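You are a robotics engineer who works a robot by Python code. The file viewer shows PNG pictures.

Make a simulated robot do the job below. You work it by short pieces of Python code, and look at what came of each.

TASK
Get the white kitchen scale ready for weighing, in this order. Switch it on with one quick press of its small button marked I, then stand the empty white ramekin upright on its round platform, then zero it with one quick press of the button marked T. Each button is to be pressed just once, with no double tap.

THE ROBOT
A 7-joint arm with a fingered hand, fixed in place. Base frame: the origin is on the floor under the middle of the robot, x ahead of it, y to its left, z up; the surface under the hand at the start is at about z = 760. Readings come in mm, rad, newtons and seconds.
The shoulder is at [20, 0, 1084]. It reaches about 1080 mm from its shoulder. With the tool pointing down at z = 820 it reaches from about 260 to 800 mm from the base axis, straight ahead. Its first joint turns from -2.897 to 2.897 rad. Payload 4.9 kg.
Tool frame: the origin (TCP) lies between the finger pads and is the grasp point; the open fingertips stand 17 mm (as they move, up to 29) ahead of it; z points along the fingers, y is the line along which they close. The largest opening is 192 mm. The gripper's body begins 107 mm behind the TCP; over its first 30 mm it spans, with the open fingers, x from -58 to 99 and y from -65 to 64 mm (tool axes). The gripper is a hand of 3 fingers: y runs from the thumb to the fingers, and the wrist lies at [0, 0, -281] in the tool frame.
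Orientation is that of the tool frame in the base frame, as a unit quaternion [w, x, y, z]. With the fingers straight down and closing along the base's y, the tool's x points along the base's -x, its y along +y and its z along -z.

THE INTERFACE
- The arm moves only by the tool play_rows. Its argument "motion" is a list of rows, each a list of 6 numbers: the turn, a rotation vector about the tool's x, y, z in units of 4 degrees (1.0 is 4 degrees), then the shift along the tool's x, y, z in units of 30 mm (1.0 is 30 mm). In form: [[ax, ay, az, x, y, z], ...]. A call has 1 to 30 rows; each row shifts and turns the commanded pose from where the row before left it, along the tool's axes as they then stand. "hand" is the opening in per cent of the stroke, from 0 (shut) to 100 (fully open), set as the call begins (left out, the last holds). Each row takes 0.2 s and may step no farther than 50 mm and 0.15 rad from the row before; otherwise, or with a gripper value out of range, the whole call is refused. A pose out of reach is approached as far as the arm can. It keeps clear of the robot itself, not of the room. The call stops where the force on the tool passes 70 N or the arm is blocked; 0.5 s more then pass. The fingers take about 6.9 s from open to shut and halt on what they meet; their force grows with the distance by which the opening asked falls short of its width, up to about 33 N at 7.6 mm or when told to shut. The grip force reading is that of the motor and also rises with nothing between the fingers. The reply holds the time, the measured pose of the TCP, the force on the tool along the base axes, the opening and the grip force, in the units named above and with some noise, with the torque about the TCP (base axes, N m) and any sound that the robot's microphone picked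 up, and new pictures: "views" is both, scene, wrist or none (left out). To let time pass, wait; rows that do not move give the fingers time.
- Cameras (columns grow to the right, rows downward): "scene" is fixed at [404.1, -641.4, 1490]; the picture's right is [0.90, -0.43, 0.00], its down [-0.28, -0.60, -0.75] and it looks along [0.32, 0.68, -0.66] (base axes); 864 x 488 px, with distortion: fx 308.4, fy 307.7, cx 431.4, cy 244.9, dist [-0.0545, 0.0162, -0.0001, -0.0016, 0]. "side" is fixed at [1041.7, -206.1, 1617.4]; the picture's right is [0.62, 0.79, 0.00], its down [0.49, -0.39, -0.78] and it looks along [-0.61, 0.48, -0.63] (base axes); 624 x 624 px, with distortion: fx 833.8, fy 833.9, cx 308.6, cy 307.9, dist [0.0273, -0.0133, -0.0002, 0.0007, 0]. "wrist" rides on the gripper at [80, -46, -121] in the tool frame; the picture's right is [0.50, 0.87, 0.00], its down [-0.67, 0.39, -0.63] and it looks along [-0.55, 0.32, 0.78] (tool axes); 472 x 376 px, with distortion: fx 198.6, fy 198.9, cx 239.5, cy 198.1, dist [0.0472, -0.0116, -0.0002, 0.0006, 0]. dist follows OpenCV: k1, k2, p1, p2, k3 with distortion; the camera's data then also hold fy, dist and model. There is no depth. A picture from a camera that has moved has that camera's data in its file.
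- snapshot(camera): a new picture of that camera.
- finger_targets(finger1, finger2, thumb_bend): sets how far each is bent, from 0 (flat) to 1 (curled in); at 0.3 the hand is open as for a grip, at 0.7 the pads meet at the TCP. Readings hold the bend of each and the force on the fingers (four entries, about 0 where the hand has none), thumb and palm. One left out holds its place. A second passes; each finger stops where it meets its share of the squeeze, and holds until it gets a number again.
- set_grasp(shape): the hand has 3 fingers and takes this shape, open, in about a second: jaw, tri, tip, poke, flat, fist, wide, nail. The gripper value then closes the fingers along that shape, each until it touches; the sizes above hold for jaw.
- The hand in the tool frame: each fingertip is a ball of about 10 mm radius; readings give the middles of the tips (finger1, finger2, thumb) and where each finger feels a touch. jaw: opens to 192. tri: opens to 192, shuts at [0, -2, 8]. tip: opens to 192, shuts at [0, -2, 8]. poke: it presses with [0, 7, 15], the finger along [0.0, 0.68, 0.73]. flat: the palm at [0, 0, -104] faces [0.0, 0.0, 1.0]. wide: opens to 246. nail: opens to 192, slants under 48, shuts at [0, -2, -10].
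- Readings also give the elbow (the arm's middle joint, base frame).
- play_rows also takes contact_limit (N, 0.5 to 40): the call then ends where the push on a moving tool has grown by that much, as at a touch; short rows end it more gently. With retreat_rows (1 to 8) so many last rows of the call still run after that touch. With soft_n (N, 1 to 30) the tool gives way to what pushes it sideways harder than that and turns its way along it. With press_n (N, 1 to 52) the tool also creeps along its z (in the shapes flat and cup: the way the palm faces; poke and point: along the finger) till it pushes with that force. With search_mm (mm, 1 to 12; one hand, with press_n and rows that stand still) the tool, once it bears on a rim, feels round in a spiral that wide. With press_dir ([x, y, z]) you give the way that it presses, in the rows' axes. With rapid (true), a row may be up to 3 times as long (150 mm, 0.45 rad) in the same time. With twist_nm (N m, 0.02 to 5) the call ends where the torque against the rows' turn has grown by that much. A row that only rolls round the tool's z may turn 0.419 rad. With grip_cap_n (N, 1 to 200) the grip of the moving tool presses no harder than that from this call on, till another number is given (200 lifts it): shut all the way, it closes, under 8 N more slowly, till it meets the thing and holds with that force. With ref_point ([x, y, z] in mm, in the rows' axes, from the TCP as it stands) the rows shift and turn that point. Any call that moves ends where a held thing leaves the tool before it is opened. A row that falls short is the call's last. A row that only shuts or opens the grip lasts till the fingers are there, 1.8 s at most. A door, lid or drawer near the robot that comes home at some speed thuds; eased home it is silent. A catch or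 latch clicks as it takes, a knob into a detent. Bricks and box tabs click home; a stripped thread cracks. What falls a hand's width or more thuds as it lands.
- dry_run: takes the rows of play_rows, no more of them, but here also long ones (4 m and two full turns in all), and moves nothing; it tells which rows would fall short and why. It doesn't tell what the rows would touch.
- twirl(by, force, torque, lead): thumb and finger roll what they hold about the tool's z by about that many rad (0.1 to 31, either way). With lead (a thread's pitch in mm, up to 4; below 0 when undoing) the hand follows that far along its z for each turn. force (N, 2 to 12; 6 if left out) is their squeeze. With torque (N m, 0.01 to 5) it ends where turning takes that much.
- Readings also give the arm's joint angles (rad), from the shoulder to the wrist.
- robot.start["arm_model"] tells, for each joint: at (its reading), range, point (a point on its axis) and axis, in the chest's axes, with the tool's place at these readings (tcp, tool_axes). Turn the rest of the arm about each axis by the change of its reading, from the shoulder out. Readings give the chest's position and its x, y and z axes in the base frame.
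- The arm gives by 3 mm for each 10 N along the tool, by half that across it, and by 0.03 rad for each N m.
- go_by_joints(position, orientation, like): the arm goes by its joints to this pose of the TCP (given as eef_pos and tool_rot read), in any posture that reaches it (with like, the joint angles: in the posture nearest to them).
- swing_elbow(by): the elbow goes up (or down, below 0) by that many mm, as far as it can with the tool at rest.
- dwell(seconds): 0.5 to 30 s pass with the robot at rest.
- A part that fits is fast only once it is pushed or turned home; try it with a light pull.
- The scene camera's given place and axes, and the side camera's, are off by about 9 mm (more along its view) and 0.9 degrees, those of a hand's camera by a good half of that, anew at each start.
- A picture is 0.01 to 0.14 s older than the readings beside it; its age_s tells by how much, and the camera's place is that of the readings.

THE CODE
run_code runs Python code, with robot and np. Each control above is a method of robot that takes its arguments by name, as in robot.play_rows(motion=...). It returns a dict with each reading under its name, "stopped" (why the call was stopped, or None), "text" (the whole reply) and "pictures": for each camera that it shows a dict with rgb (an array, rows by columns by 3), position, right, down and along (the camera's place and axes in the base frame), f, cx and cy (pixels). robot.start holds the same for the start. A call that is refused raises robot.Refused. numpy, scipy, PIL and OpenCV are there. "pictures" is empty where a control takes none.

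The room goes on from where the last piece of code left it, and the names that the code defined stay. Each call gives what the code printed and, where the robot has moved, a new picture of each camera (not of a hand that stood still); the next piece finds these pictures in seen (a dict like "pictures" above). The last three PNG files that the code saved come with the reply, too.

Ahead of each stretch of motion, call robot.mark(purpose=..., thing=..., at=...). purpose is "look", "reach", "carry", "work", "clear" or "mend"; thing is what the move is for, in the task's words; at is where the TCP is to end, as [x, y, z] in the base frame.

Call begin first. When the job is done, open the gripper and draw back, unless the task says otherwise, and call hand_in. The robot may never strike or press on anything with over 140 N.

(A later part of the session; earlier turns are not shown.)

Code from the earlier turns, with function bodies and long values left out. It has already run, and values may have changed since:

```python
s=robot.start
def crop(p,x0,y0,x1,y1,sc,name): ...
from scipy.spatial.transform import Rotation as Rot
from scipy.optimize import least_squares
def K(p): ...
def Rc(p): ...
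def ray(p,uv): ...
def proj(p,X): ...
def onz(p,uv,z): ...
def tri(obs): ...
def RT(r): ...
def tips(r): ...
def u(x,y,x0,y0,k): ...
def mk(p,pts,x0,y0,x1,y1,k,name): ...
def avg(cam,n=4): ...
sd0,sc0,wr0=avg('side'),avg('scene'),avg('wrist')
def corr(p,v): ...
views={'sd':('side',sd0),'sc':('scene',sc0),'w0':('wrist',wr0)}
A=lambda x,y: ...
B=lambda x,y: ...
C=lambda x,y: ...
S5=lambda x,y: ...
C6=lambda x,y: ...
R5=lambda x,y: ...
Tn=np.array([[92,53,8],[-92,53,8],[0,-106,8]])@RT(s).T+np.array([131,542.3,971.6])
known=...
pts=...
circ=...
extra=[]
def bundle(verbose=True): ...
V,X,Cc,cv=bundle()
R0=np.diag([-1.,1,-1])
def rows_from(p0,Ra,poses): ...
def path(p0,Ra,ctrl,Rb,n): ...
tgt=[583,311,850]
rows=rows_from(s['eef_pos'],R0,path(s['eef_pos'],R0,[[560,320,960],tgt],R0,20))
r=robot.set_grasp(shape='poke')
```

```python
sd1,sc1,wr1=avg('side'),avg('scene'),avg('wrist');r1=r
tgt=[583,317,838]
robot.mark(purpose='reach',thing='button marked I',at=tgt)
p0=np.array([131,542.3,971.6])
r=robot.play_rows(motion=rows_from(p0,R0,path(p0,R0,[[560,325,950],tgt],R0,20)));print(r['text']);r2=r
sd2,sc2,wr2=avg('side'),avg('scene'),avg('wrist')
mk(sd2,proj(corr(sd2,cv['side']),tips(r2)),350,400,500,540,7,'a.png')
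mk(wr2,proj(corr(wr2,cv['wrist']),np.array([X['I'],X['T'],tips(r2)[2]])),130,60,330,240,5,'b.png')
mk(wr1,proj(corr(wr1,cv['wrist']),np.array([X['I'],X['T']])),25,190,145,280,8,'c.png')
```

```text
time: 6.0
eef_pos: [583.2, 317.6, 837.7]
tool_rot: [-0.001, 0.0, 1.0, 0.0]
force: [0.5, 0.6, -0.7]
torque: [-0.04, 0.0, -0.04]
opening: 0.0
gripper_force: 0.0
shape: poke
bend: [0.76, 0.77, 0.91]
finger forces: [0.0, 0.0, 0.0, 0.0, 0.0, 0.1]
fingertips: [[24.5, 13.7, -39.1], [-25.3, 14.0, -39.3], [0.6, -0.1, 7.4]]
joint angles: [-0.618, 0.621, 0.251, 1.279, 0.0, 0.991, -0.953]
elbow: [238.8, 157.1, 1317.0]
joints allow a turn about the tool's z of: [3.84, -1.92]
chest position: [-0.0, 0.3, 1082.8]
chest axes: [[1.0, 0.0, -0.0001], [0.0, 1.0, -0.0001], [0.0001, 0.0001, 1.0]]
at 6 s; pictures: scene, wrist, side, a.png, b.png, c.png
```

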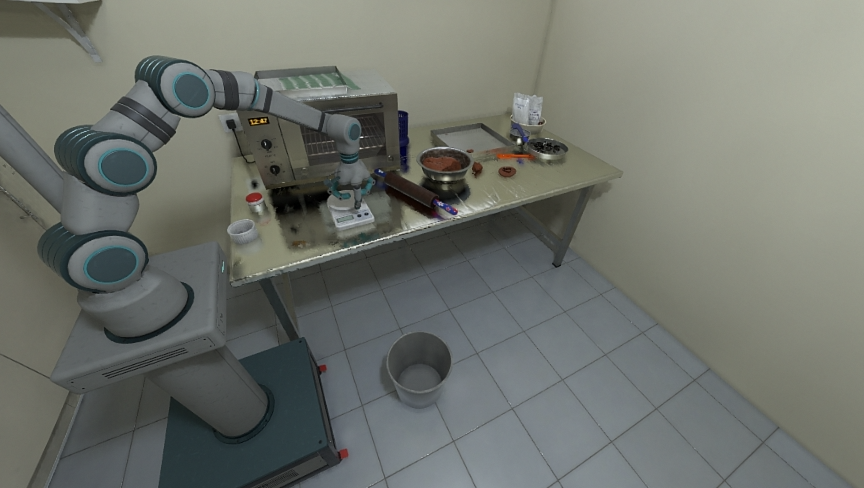

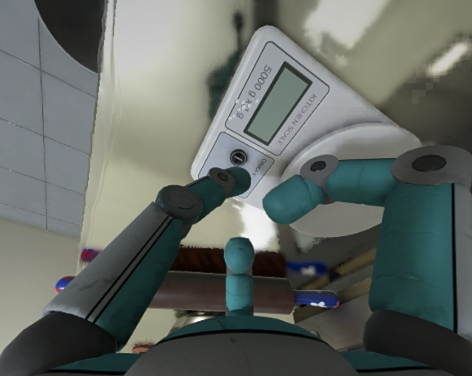

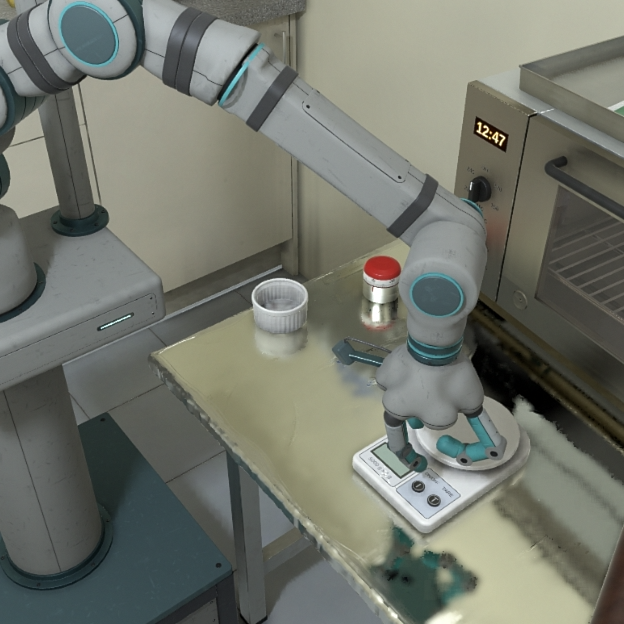

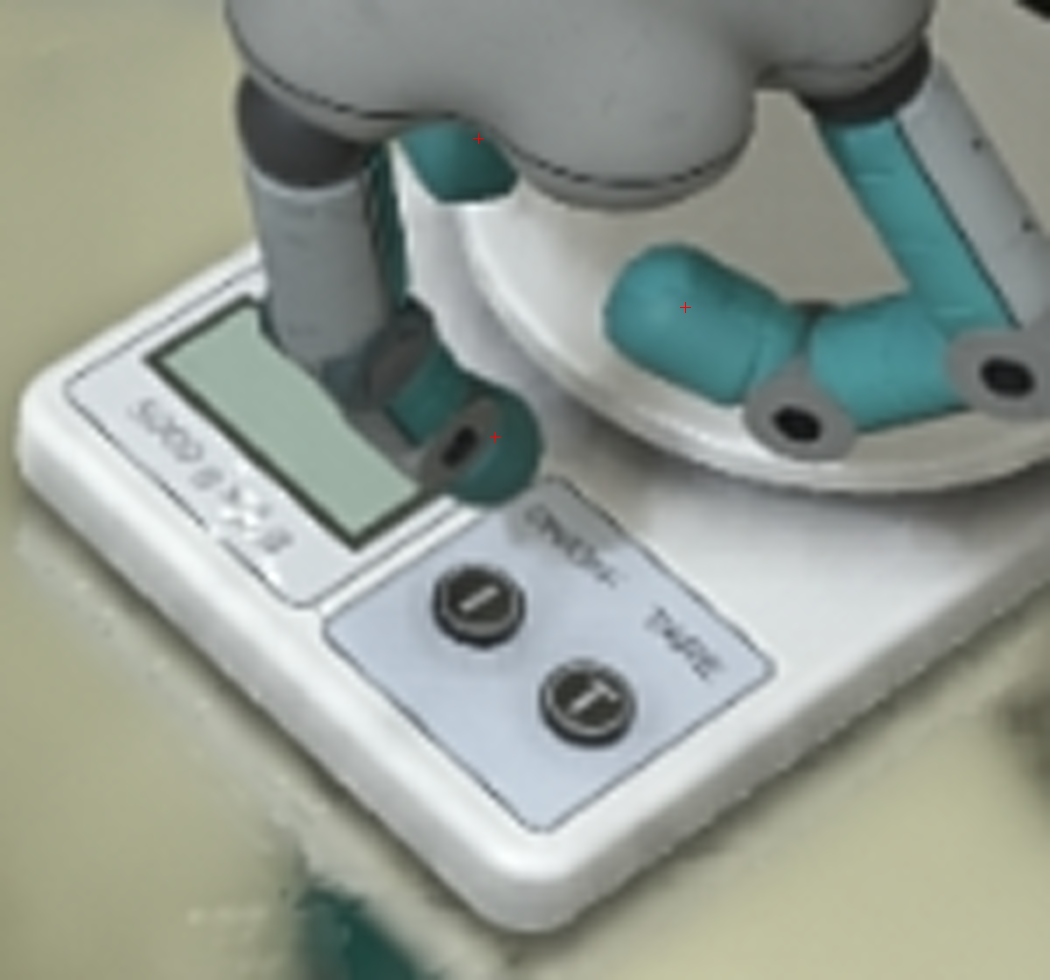

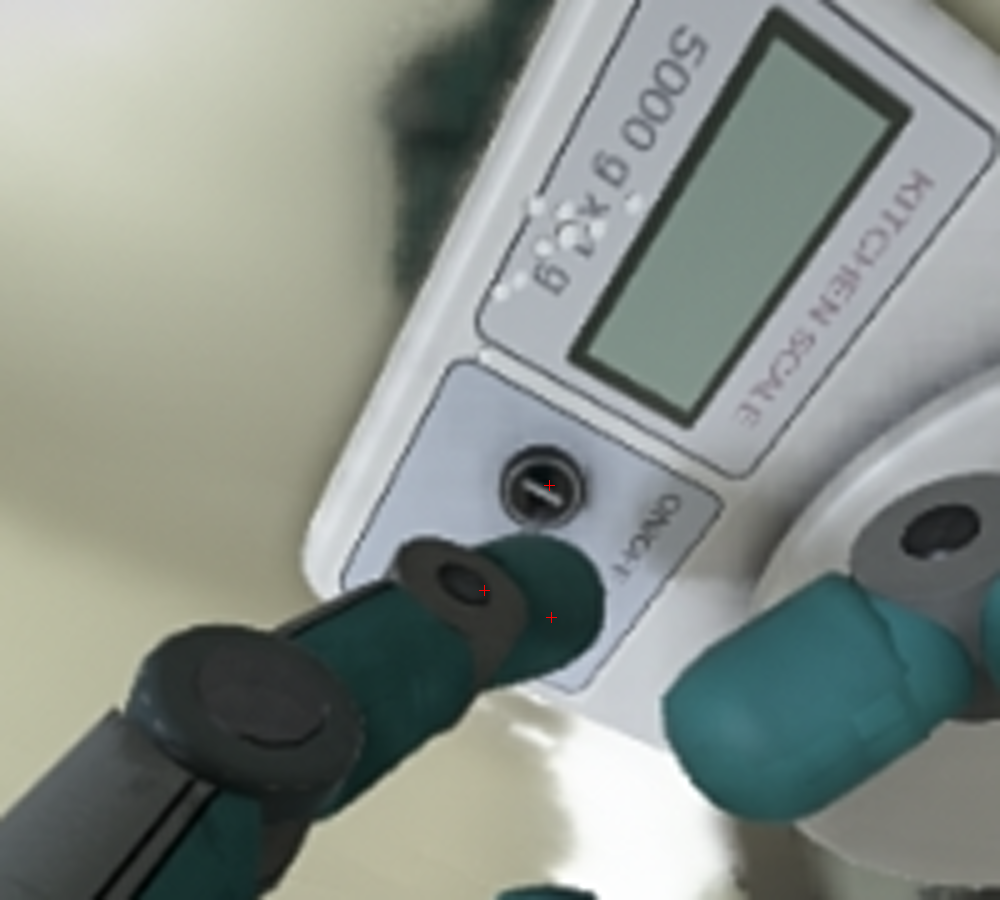

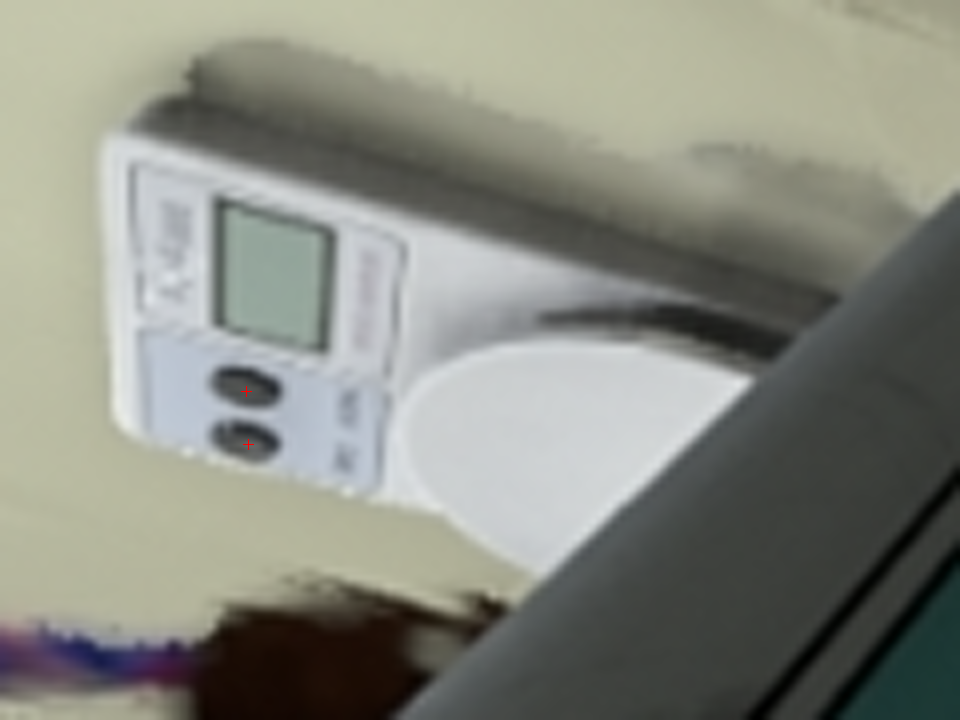

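```python
views['w1']=('wrist',wr1);views['w2']=('wrist',wr2)
W2=lambda x,y:u(x,y,130,60,5);W1=lambda x,y:u(x,y,25,190,8);S7=lambda x,y:u(x,y,350,400,7)
T2=np.array([[24.8,14,-39.2],[-24.8,14,-39.2],[0,0.2,7.7]])@RT(r2).T+np.array(r2['eef_pos'])
known+= [('sd',T2[2],S7(487,449),.7),('sd',T2[1],S7(672,310),.8),('w2',T2[2],W2(538,604),1.2),('w2',T2[0],W2(765,718),2.5)]
pts['I']=[('sd',S7(479,600)),('sc',C6(865,273)),('w2',W2(542,492)),('w1',W1(246,388))]
pts['T']=[('sd',S7(588,697)),('sc',C6(908,263)),('w1',W1(245,442))]
pts['l1']+=[('w2',W2(775,5)),('w1',W1(216,197))]
pts['l2']+=[('w2',W2(914,110)),('w1',W1(334,229))]
pts['l3']+=[('w2',W2(691,430)),('w1',W1(329,354))]
pts['l4']+=[('w2',W2(566,358)),('w1',W1(216,326))]
del pts['o4']
V,X,Cc,cv=bundle()
```

```text
[[-0.056  0.361  0.28  -1.971 -4.62   1.28 ]
 [ 0.44  -1.293  0.949  1.994 -2.37   2.823]
 [ 0.15  -0.087 -0.118  1.128  3.719  1.025]]
prior [-0.1  0.6  0.5 -0.4 -0.9  0.1  0.7 -2.2  1.6  0.4 -0.5  0.3  0.4 -0.2
 -0.3  0.4  1.2  0.3]
k0sd [ 0.  -0.7]
k1sd [-0.2  0.4]
k2sd [0.4 0.1]
k3sc [-0.1  0.1]
k4sc [0.  0.1]
k5sc [-0.  0.]
k6w0 [-1.9 -2.4]
k7w0 [-1.2 -0.4]
k8w0 [ 0.1 -2.2]
k9sd [ 0.4 -1. ]
k10sd [0.3 0.2]
k11w2 [0.8 0.5]
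k12w2 [-0.5  1.5]
I [ 0.   0.2  0.2 -0.1  0.2 -0.2 -0.2  0.4]
T [-0.1  0.1 -0.1 -0.2  0.1  0. ]
jar [-0.3  0.5 -0.7 -0.3  0.2  0.4]
d1 [-0.  -0.   0.   0.1]
d2 [ 0.   0.2 -0.3 -0.5]
d3 [-0.  -0.1  0.1  0.2]
d4 [ 0.  0. -0. -0.]
o1 [-0.  -0.2  0.2  0.3]
o2 [ 0.   0.1 -0.1 -0.2]
o3 [-0.1 -0.1  0.4  0.6  0.2  0.3]
tray [ 0.  0. -0. -0.]
riv [ 0.1 -0.4  0.4  1.  -0.1 -0. ]
l1 [-0.1 -0.1  0.7 -0.2  0.1  0.1 -0.1 -0.4]
l2 [-0.6  0.1  0.5 -0.4  0.1  0.1  0.3  0.2]
l3 [ 0.1  0.2 -0.8  0.  -0.  -0.2  0.   0.5]
l4 [-0.3  0.1 -0.4  0.4  0.1  0.3 -0.  -0. ]
ramsd [-0.1  0.5  1.3  0.3 -0.5 -0.9  0.2  0.5  0.7  0.2 -0.1 -0.6]
ramw0 [-0.6  0.1  0.1  0.3 -0.1 -0.7 -0.7  0.   0.6  0.2 -0.  -0.7]
ramsc [-0.2  0.1  0.1 -0.1  0.1  0.   0.1  0. ]
platsd [-1.  -1.1  0.1  0.9  0.4 -0.9 -0.9 -1.1  0.1  0.6  0.6 -0.1 -0.6]
platsc [ 0.2  0.2  0.9  0.9 -0.2 -0.2  0.6  1.3  1.1  0.4]
platw0 [ 0.   0.6  0.1 -0.2  0.4  0.2 -0.   1.3]
I [584.8 318.5 788.5] [0.7 0.8 1.3]
T [612.1 318.8 788.6] [1.  1.1 1.5]
jar [232.1 570.3 812.4] [1.1 1.1 1.3]
d1 [ 299.8  671.9 1077.2] [2.5 3.4 2.2]
d2 [ 367.2  665.4 1077.4] [2.4 3.5 2.3]
d3 [ 367.6  666.  1049.3] [2.4 3.5 2.4]
d4 [ 300.3  670.7 1049.5] [2.5 3.4 2.3]
o1 [ 275.   674.2 1117.3] [2.5 3.5 2.1]
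o2 [ 399.1  661.5 1118. ] [2.3 3.5 2.2]
o3 [398.4 662.2 803.1] [1.2 1.4 1.6]
tray [ 330.8  713.9 1151.7] [2.5 3.7 2.1]
riv [446.  657.1 836.5] [1.2 1.4 1.5]
l1 [503.2 310.1 786.1] [0.8 0.8 1.4]
l2 [503.1 336.5 786.1] [0.8 0.9 1.3]
l3 [561.3 336.7 786. ] [0.7 0.9 1.3]
l4 [561.5 310.  786. ] [0.7 0.8 1.3]
ram [181.5 398.  806.   42.1] [0.8 0.9 0.9 0.3]
plat [560.5 429.3 800.1  69.4] [0.8 1.  1.2 0.4]
at 6 s; pictures: none, as the robot has not moved
```

```python
def press(p0,bx,by,zc,R=R0):
    poses=[]
    z0=p0[2];n=int(np.ceil((z0-(zc+6))/5))
    for i in range(1,n+1):
        a=min(1,i/max(1,n-2))
        poses.append((np.array([p0[0]+(bx-p0[0])*a,p0[1]+(by-p0[1])*a,z0+(zc+6-z0)*i/n]),R))
    z=zc+6
    for i in range(6):
        z-=2.5;poses.append((np.array([bx,by,z]),R))
    for d in (14,20,14):
        z+=d;poses.append((np.array([bx,by,z]),R))
    return robot.play_rows(motion=rows_from(p0,R,poses),contact_limit=6,retreat_rows=3)
robot.mark(purpose='work',thing='button marked I',at=[584.8,318.3,804])
r=press(np.array(r2['eef_pos']),584.8,318.3,806);print(r['text']);r3=r
sd3,wr3=avg('side',2),avg('wrist',2)
crop(sd3,340,380,540,545,5,'a.png');crop(wr3,170,20,370,220,4,'b.png')
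```

```text
time: 10.0
eef_pos: [584.9, 317.0, 851.8]
tool_rot: [-0.001, 0.0, 1.0, 0.0]
force: [0.0, 0.7, 0.1]
torque: [0.02, 0.0, 0.02]
opening: 0.0
gripper_force: 0.1
shape: poke
bend: [0.76, 0.77, 0.91]
finger forces: [0.0, 0.1, 0.1, 0.0, 0.1, 0.0]
fingertips: [[24.5, 13.7, -39.1], [-25.3, 14.0, -39.3], [0.6, -0.1, 7.4]]
joint angles: [-0.618, 0.609, 0.246, 1.272, 0.0, 1.014, -0.953]
elbow: [236.1, 155.6, 1319.3]
joints allow a turn about the tool's z of: [3.84, -1.92]
a touch in row 12; it went on from row 13
chest position: [-0.0, 0.3, 1082.8]
chest axes: [[1.0, 0.0, -0.0001], [0.0, 1.0, -0.0001], [0.0001, 0.0001, 1.0]]
heard: click
at 10 s; pictures: scene, wrist, side, a.png, b.png
```

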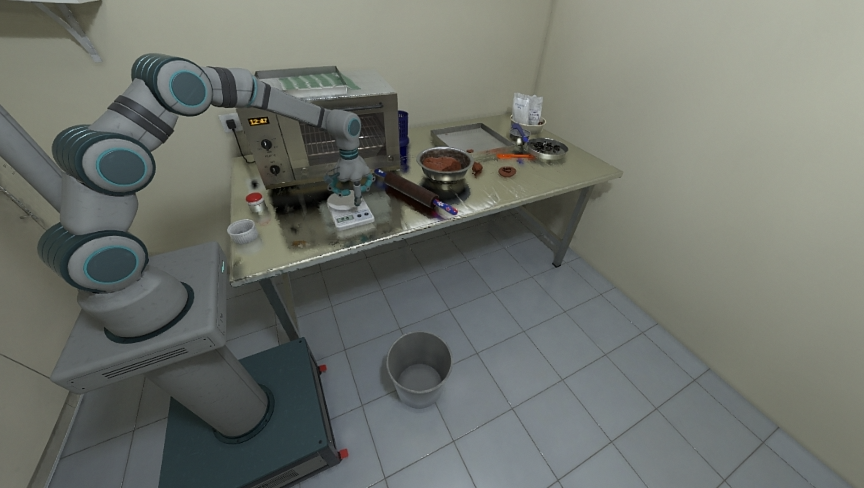

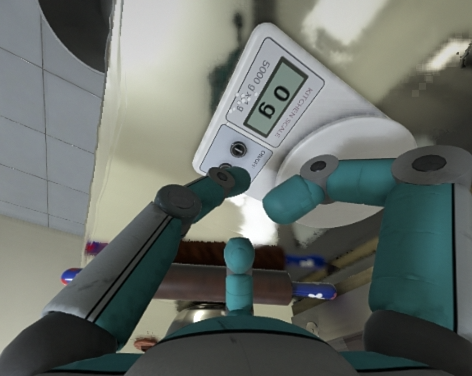

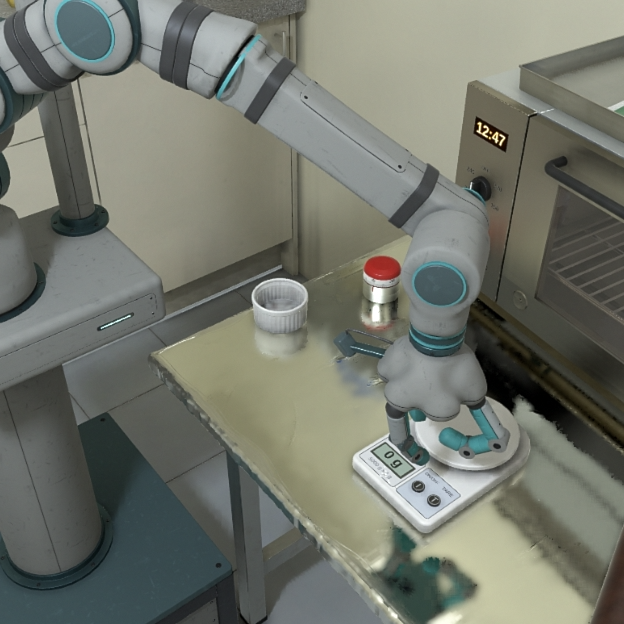

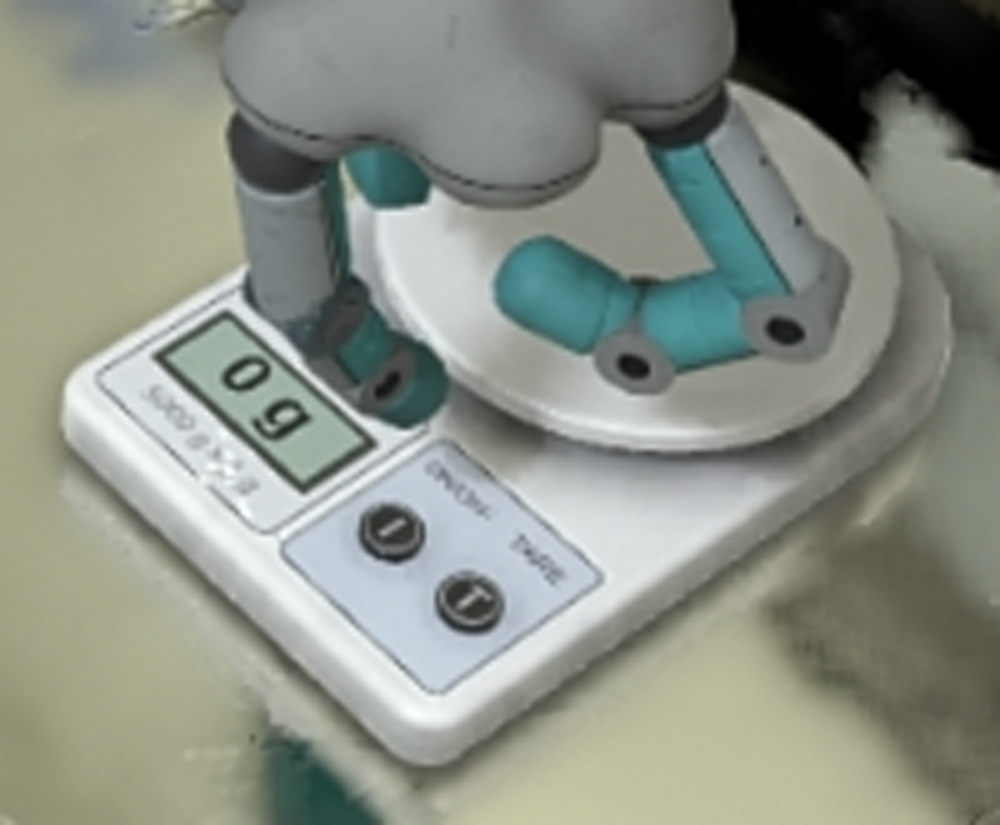

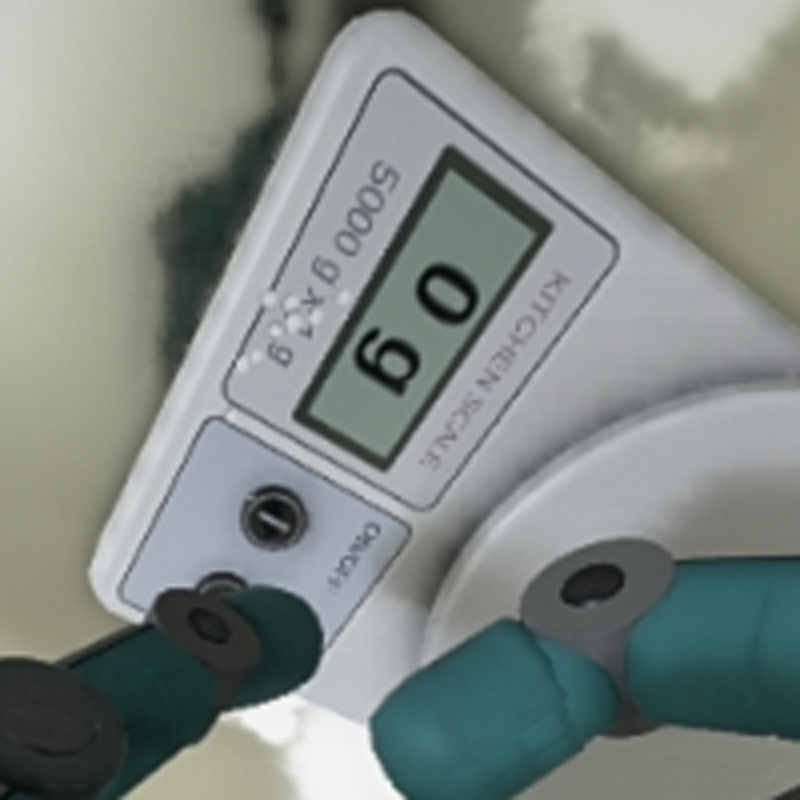

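```python
print('pedestal corner',tri([(V['sd'],(160,279)),(V['sc'],(219,243))]))
ram=Cc['ram'][:2].copy();plat=Cc['plat'][:2].copy()
p0=np.array(r3['eef_pos']);g=[ram[0],ram[1]-.3,803]
poses=path(p0,R0,[[480,335,905],[ram[0],ram[1],925],[ram[0],ram[1],915],g],R0,22)
for q,_ in poses:
    tp=np.array([[61,35,18],[-61,35,18],[0,-70,18]])@R0.T+q
    dr=np.maximum(np.linalg.norm(tp[:,:2]-ram,axis=1)-45,0);dz=np.maximum(tp[:,2]-808,0)
    print(np.round(q),np.round(np.hypot(dr,dz)-10))
rows=rows_from(p0,R0,poses);print(np.abs(np.array(rows)).max()*30);print(robot.dry_run(motion=rows)['text'])
th=np.linspace(0,2*np.pi,24)
mk(sd3,np.r_[proj(V['sd'],np.c_[ram[0]+44*np.cos(th),ram[1]+44*np.sin(th),806+0*th]),proj(V['sd'],np.c_[ram[0]+40*np.cos(th),ram[1]+40*np.sin(th),760+0*th])],235,260,325,350,9,'a.png')
```

```text
pedestal corner (array([149.013, 211.208, 896.725]), [array([-0.2,  3.8]), array([-1.5, -1.4])])
[583. 317. 853.] [289. 410. 374.]
[576. 319. 856.] [283. 404. 368.]
[565. 321. 861.] [272. 393. 357.]
[549. 323. 866.] [257. 378. 343.]
[530. 327. 872.] [239. 359. 324.]
[506. 332. 878.] [217. 336. 302.]
[480. 337. 884.] [192. 310. 277.]
[450. 343. 890.] [166. 282. 249.]
[418. 349. 895.] [138. 252. 221.]
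[385. 356. 899.] [112. 222. 191.]
[351. 363. 903.] [ 90. 191. 163.]
[317. 370. 905.] [ 75. 161. 136.]
[284. 377. 905.] [ 69. 133. 112.]
[252. 383. 903.] [ 67. 107.  91.]
[223. 389. 897.] [61. 83. 73.]
[199. 394. 883.] [48. 59. 55.]
[187. 397. 862.] [32. 37. 35.]
[183. 398. 842.] [19. 20. 20.]
[182. 398. 825.] [15. 15. 15.]
[182. 398. 813.] [15. 15. 15.]
[181. 398. 805.] [15. 15. 15.]
[181. 398. 803.] [15. 15. 15.]
34.025838918663226
every row is in reach
fingertips at the last pose, as now bent (base frame): [[156.0, 413.0, 842.0], [206.0, 413.0, 842.0], [182.0, 399.0, 795.0]]
at 10 s; pictures: scene, wrist, side, a.png
```

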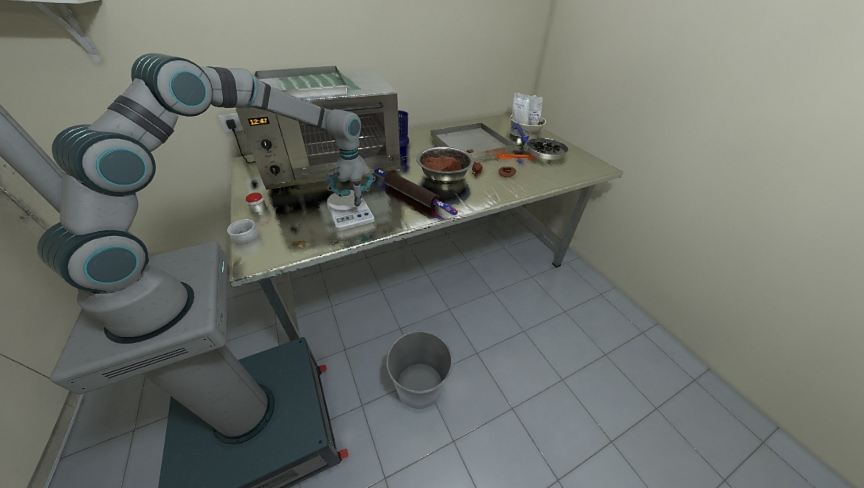

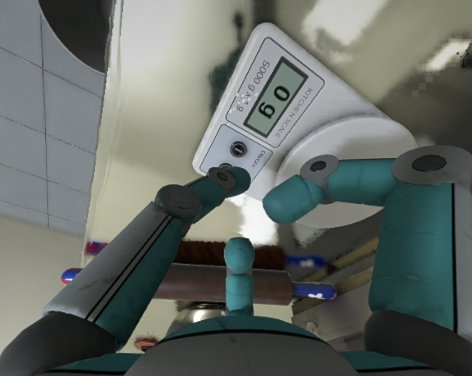

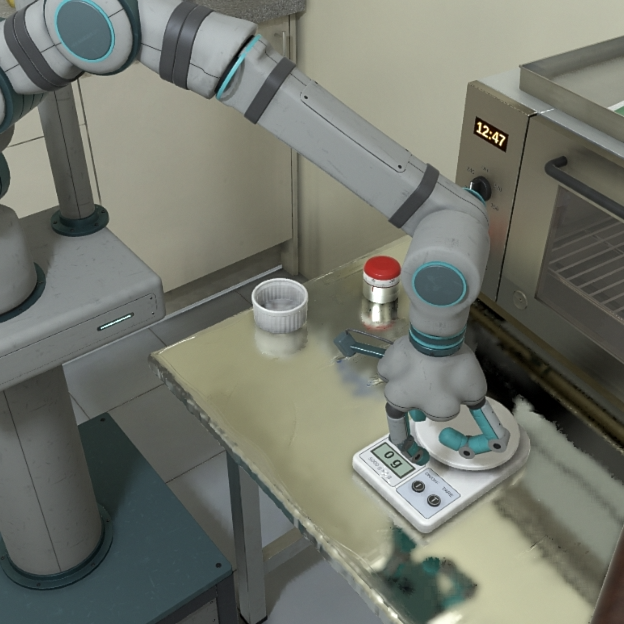

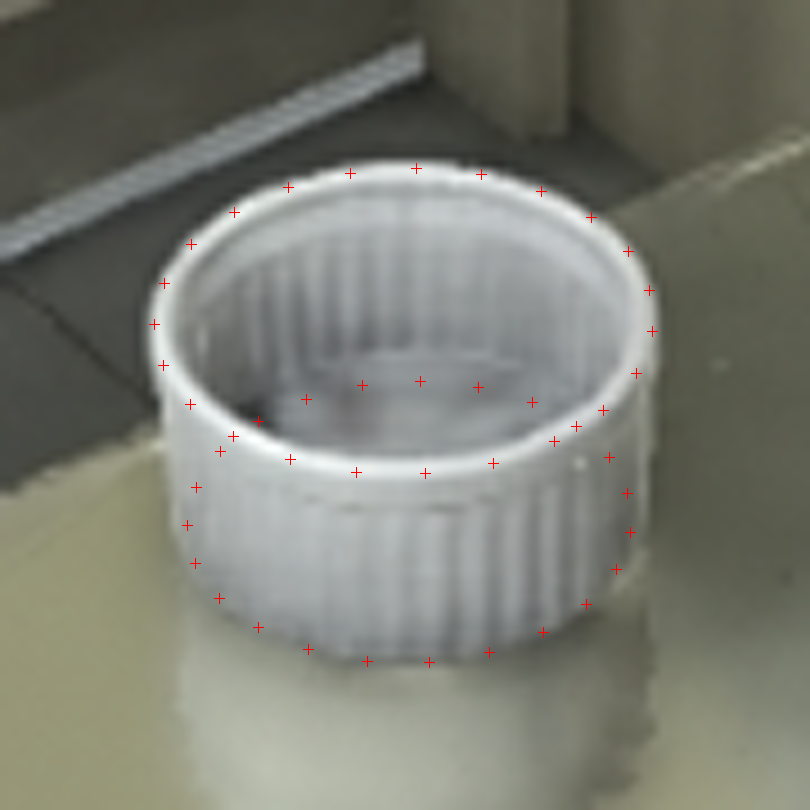

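```python
robot.mark(purpose='reach',thing='empty white ramekin',at=[float(v) for v in g])
r=robot.set_grasp(shape='tri');print(r['eef_pos'],r['opening'],r['stopped'])
r=robot.play_rows(motion=rows,hand=62);print(r['text']);r4=r
sd4,wr4=avg('side',2),avg('wrist',2)
ring=np.c_[ram[0]+42*np.cos(th),ram[1]+42*np.sin(th),806+0*th]
crop(sd4,210,200,360,360,6,'a.png');mk(wr4,proj(corr(wr4,cv['wrist']),ring),90,80,390,320,3,'b.png')
```

```text
[585.0, 317.1, 851.5] 182.7 None
time: 15.7
eef_pos: [182.1, 399.8, 803.8]
tool_rot: [-0.001, 0.0, 1.0, -0.001]
force: [0.8, 0.4, -0.1]
torque: [0.01, 0.0, 0.03]
opening: 118.8
gripper_force: 0.1
shape: tri
bend: [0.45, 0.45, 0.45]
finger forces: [0.0, 0.1, 0.1, 0.0, 0.1, 0.0]
fingertips: [[59.1, 35.7, 7.8], [-59.6, 33.8, 8.5], [-0.4, -69.2, 7.6]]
joint angles: [-1.344, 0.07, 0.48, 1.948, 0.0, 0.644, -0.227]
elbow: [51.5, 133.5, 1398.7]
joints allow a turn about the tool's z of: [3.142, -2.793]
chest position: [-0.1, 0.3, 1082.8]
chest axes: [[1.0, 0.0, 0.0], [0.0, 1.0, -0.0001], [0.0, 0.0001, 1.0]]
at 16 s; pictures: scene, wrist, side, a.png, b.png
```

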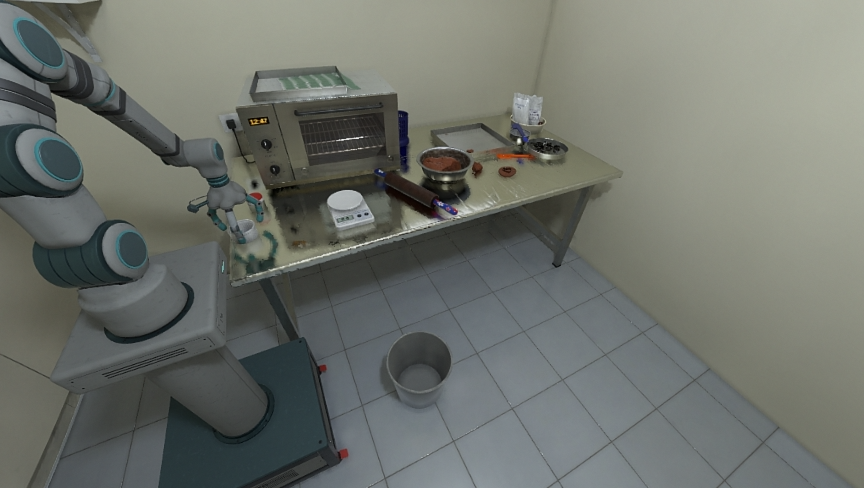

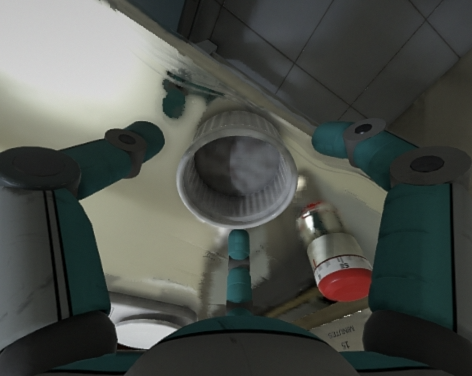

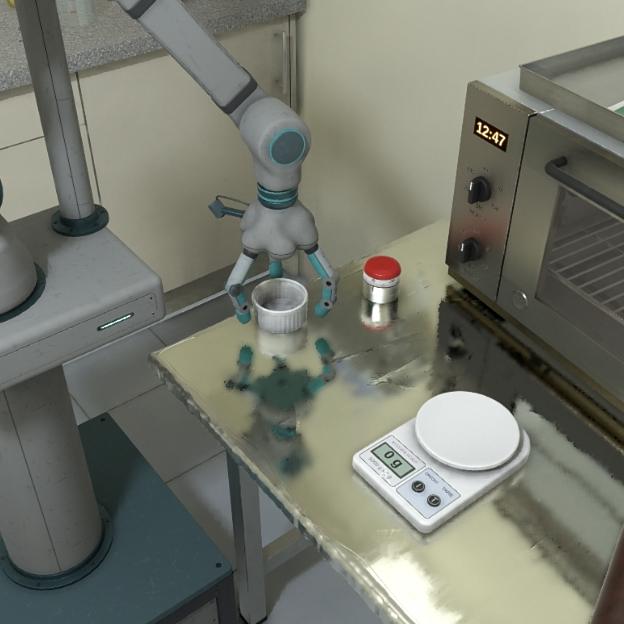

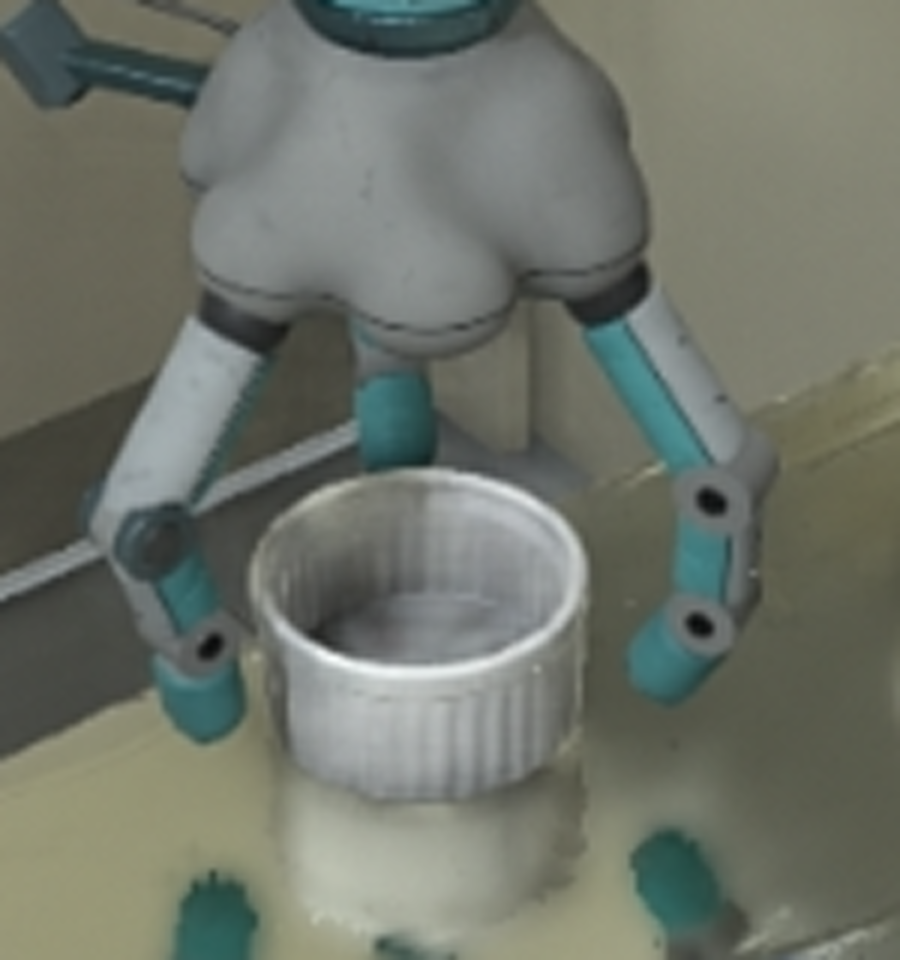

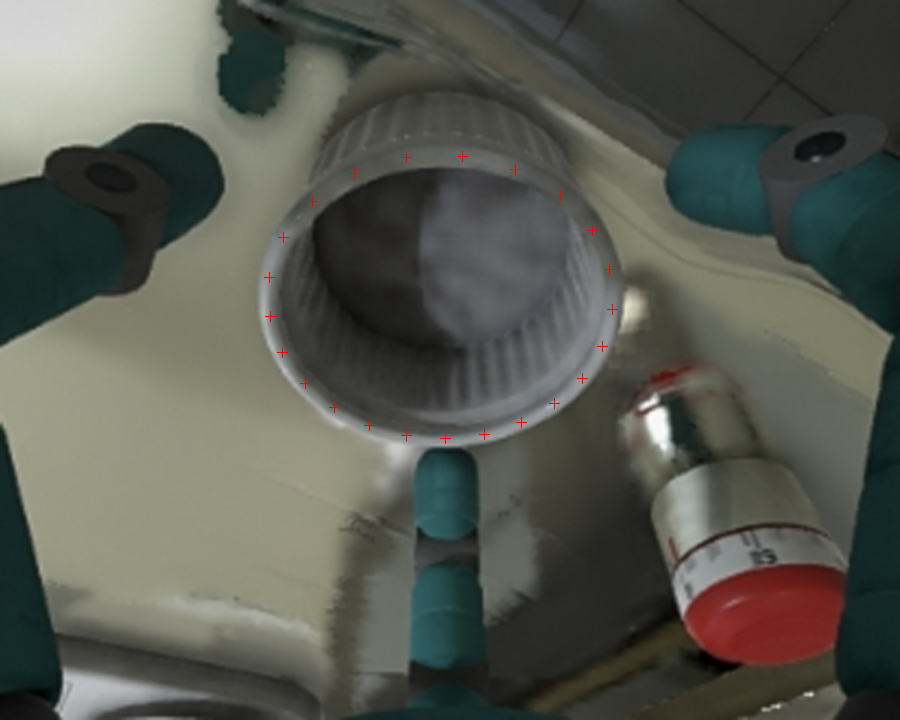

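```python
p0=np.array(r4['eef_pos']);g=np.array([181.5,398.0,795])
robot.mark(purpose='reach',thing='empty white ramekin',at=[float(v) for v in g])
rows=rows_from(p0,R0,[(p0+(g-p0)*.7,R0),(g,R0)])+[[0]*6]*4
r=robot.play_rows(motion=rows,hand=0,grip_cap_n=14);print(r['text']);r5=r
sd5,wr5=avg('side',2),avg('wrist',2)
crop(sd5,210,200,360,360,6,'a.png');mk(wr5,proj(corr(wr5,cv['wrist']),ring),90,80,390,320,3,'b.png')
```

```text
time: 17.4
eef_pos: [181.2, 398.0, 795.1]
tool_rot: [-0.001, 0.0, 1.0, 0.0]
force: [0.4, 1.4, 0.3]
mean force: [-0.12, 0.14, -0.24]
torque: [0.01, 0.01, 0.0]
opening: 81.3
gripper_force: 9.6
shape: tri
bend: [0.53, 0.52, 0.53]
finger forces: [2.0, 1.8, 0.0, 0.0, 1.4, 0.0]
fingertips: [[44.1, 25.5, 8.9], [-46.7, 25.5, 8.0], [-0.3, -50.8, 7.7]]
touch: [[38.1, 20.6, 8.1], [-38.1, 21.0, 6.6], [-0.5, -42.6, 6.2]]
joint angles: [-1.346, 0.08, 0.49, 1.948, 0.0, 0.623, -0.225]
elbow: [52.1, 142.5, 1394.4]
joints allow a turn about the tool's z of: [3.142, -2.793]
chest position: [-0.1, 0.3, 1082.8]
chest axes: [[1.0, 0.0, 0.0], [0.0, 1.0, -0.0001], [0.0, 0.0001, 1.0]]
at 17 s; pictures: scene, wrist, side, a.png, b.png
```

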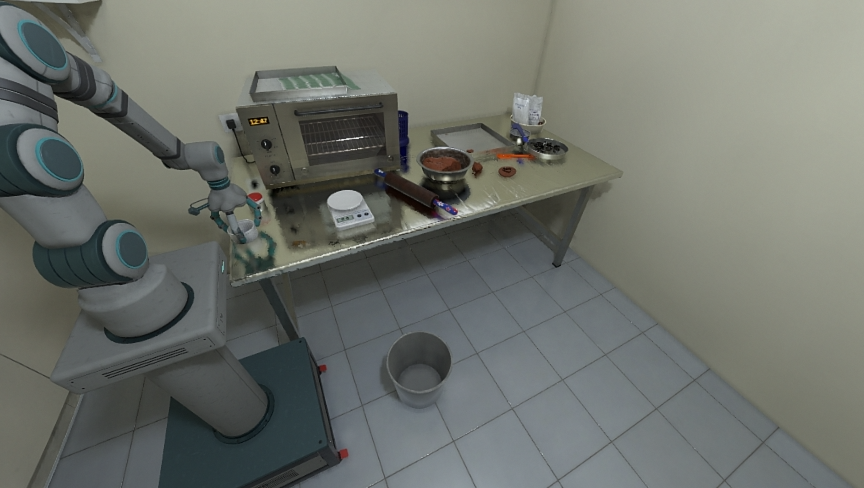

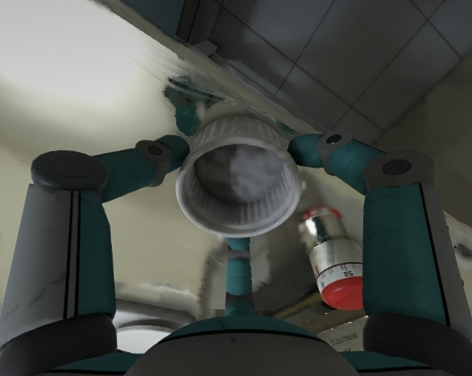

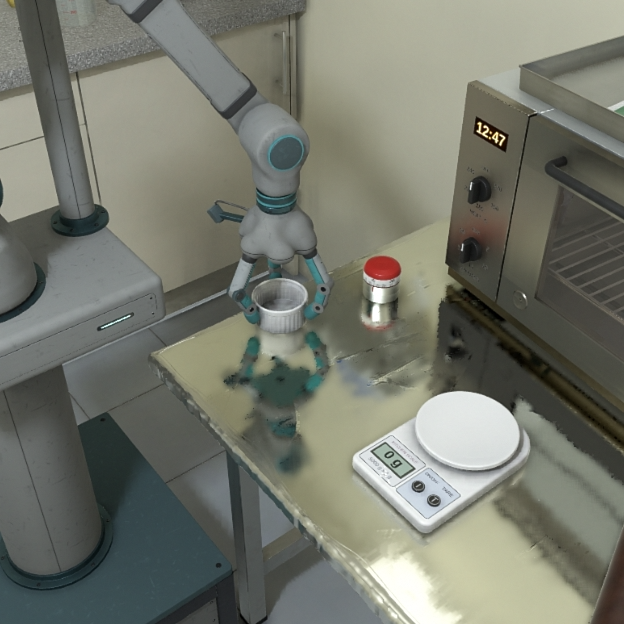

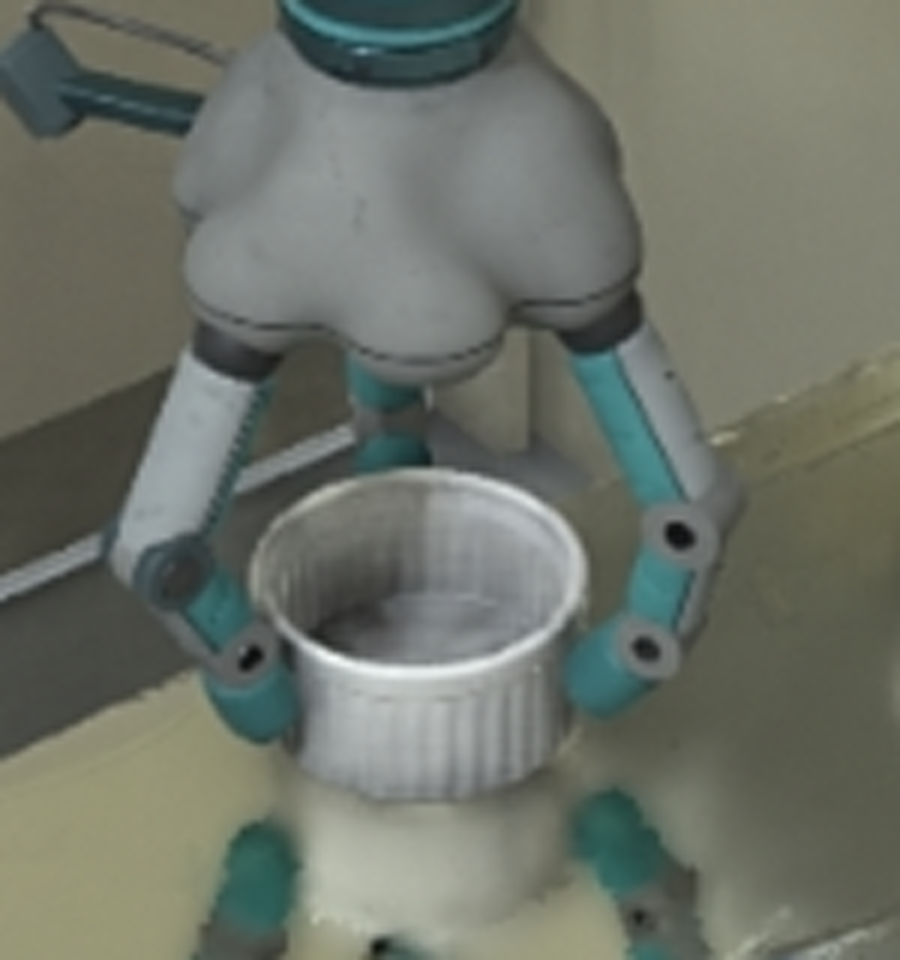

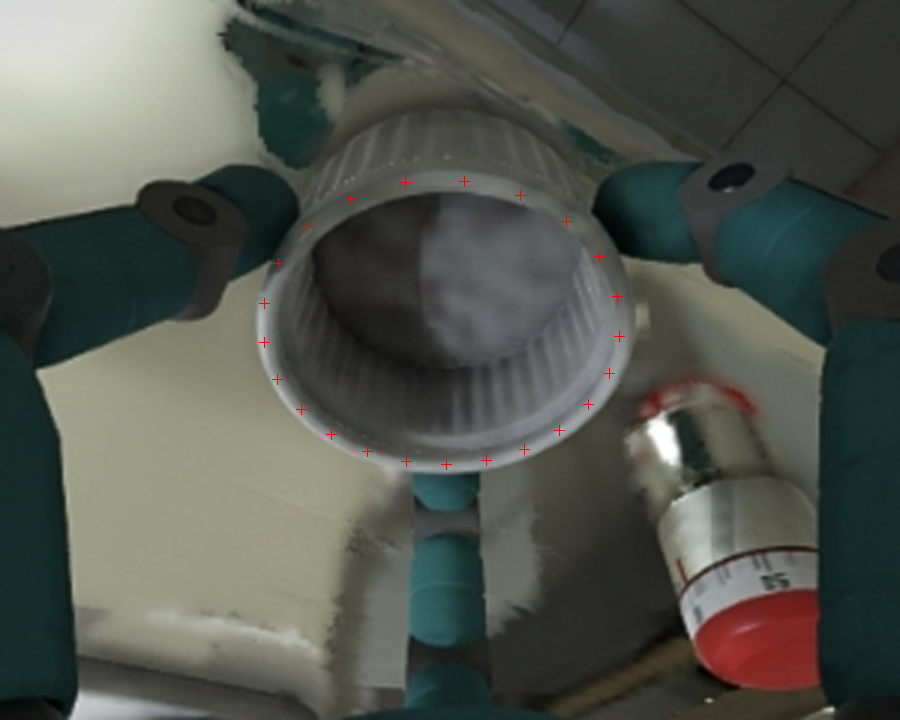

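```python
r=robot.dwell(seconds=0.5);print(r['text']);r5=r
```

```text
time: 17.9
eef_pos: [182.1, 396.8, 794.3]
tool_rot: [-0.001, 0.0, 1.0, -0.001]
force: [0.1, -0.3, -0.9]
mean force: [-0.05, 0.14, 0.09]
torque: [-0.01, -0.01, -0.04]
opening: 81.2
gripper_force: 13.6
shape: tri
bend: [0.53, 0.53, 0.53]
finger forces: [11.8, 11.9, 0.1, 0.1, 12.6, 0.0]
fingertips: [[43.5, 25.2, 7.8], [-43.4, 26.4, 6.8], [0.0, -48.7, 7.2]]
touch: [[37.1, 20.8, 6.6], [-37.8, 22.2, 6.6], [-0.5, -42.0, 7.0]]
joint angles: [-1.346, 0.082, 0.49, 1.948, 0.0, 0.623, -0.225]
elbow: [52.1, 141.6, 1392.0]
chest position: [-0.1, 0.3, 1082.8]
chest axes: [[1.0, 0.0, 0.0], [0.0, 1.0, -0.0001], [0.0, 0.0001, 1.0]]
at 18 s; pictures: scene, wrist, side
```

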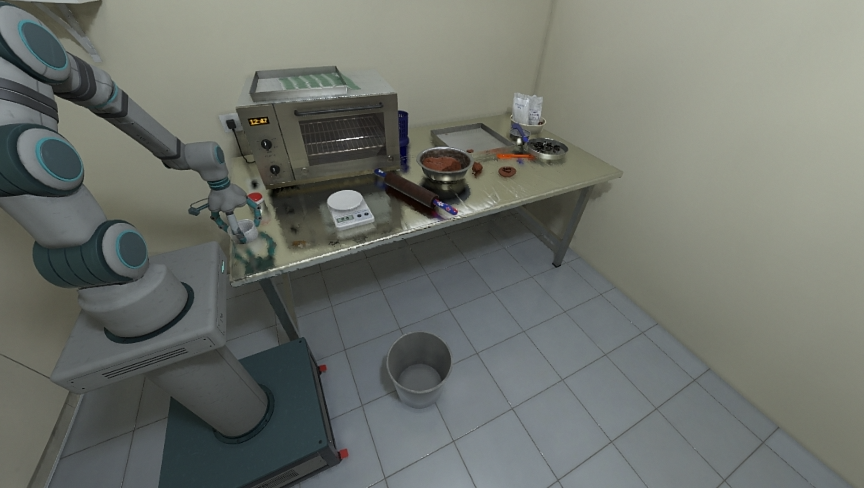

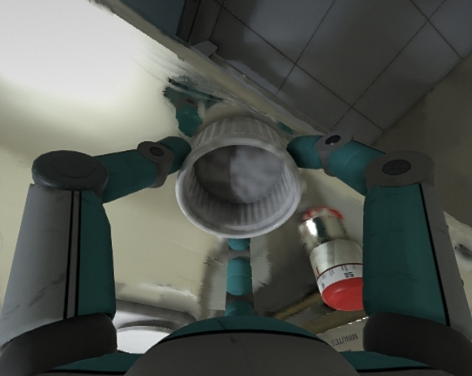

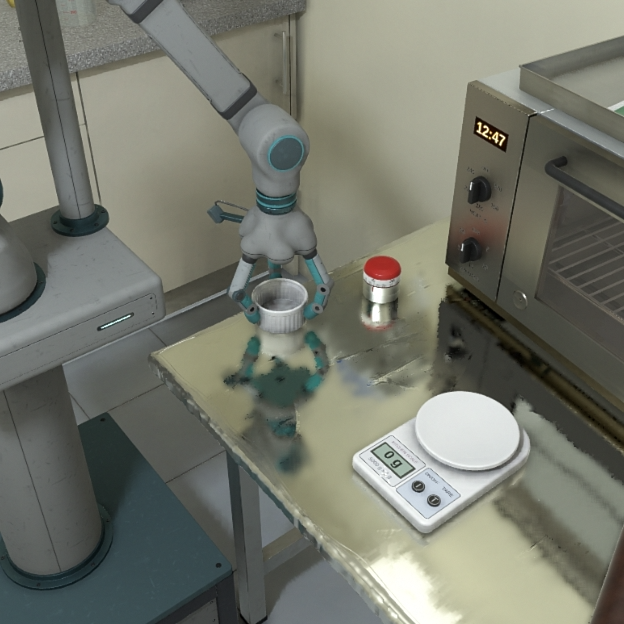

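```python
p0=np.array([181.6,397.5,794.8]);t=[plat[0],plat[1],848]
poses=path(p0,R0,[[182,398,895],[370,412,880],[plat[0]-5,plat[1],905],t],R0,20)
print(np.round([q for q,_ in poses]))
robot.mark(purpose='carry',thing='empty white ramekin',at=[float(plat[0]),float(plat[1]),836])
r=robot.play_rows(motion=rows_from(p0,R0,poses));print(r['text']);r6=r
sd6,wr6=avg('side',2),avg('wrist',2)
pr=np.c_[plat[0]+69.4*np.cos(th),plat[1]+69.4*np.sin(th),800+0*th]
crop(sd6,340,330,560,545,4,'a.png');mk(wr6,proj(corr(wr6,cv['wrist']),pr),90,40,390,280,3,'b.png')
```

```text
[[182. 398. 797.]
 [182. 398. 805.]
 [186. 398. 818.]
 [195. 399. 833.]
 [212. 400. 847.]
 [235. 402. 858.]
 [262. 404. 867.]
 [293. 407. 874.]
 [325. 409. 879.]
 [359. 412. 882.]
 [392. 415. 884.]
 [425. 418. 885.]
 [456. 420. 884.]
 [485. 423. 882.]
 [510. 425. 879.]
 [532. 427. 874.]
 [548. 428. 867.]
 [557. 429. 858.]
 [560. 429. 851.]
 [560. 429. 848.]]
time: 22.1
eef_pos: [559.3, 429.9, 848.2]
tool_rot: [-0.001, 0.0, 1.0, 0.0]
force: [-0.6, -0.2, -0.9]
torque: [0.0, 0.0, -0.02]
opening: 81.1
gripper_force: 14.1
shape: tri
bend: [0.53, 0.53, 0.53]
finger forces: [11.9, 12.0, 0.0, 0.1, 13.5, 0.1]
fingertips: [[43.5, 25.2, 7.8], [-43.3, 24.9, 6.5], [0.0, -48.7, 7.2]]
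touch: [[37.9, 21.0, 7.1], [-40.2, 20.7, 7.6], [0.1, -42.7, 7.1]]
joint angles: [-0.77, 0.742, 0.229, 1.077, 0.0, 1.096, -0.801]
elbow: [232.1, 205.3, 1285.0]
joints allow a turn about the tool's z of: [3.665, -2.094]
chest position: [-0.0, 0.3, 1082.8]
chest axes: [[1.0, 0.0, -0.0001], [0.0, 1.0, -0.0001], [0.0001, 0.0001, 1.0]]
at 22 s; pictures: scene, wrist, side, a.png, b.png
```

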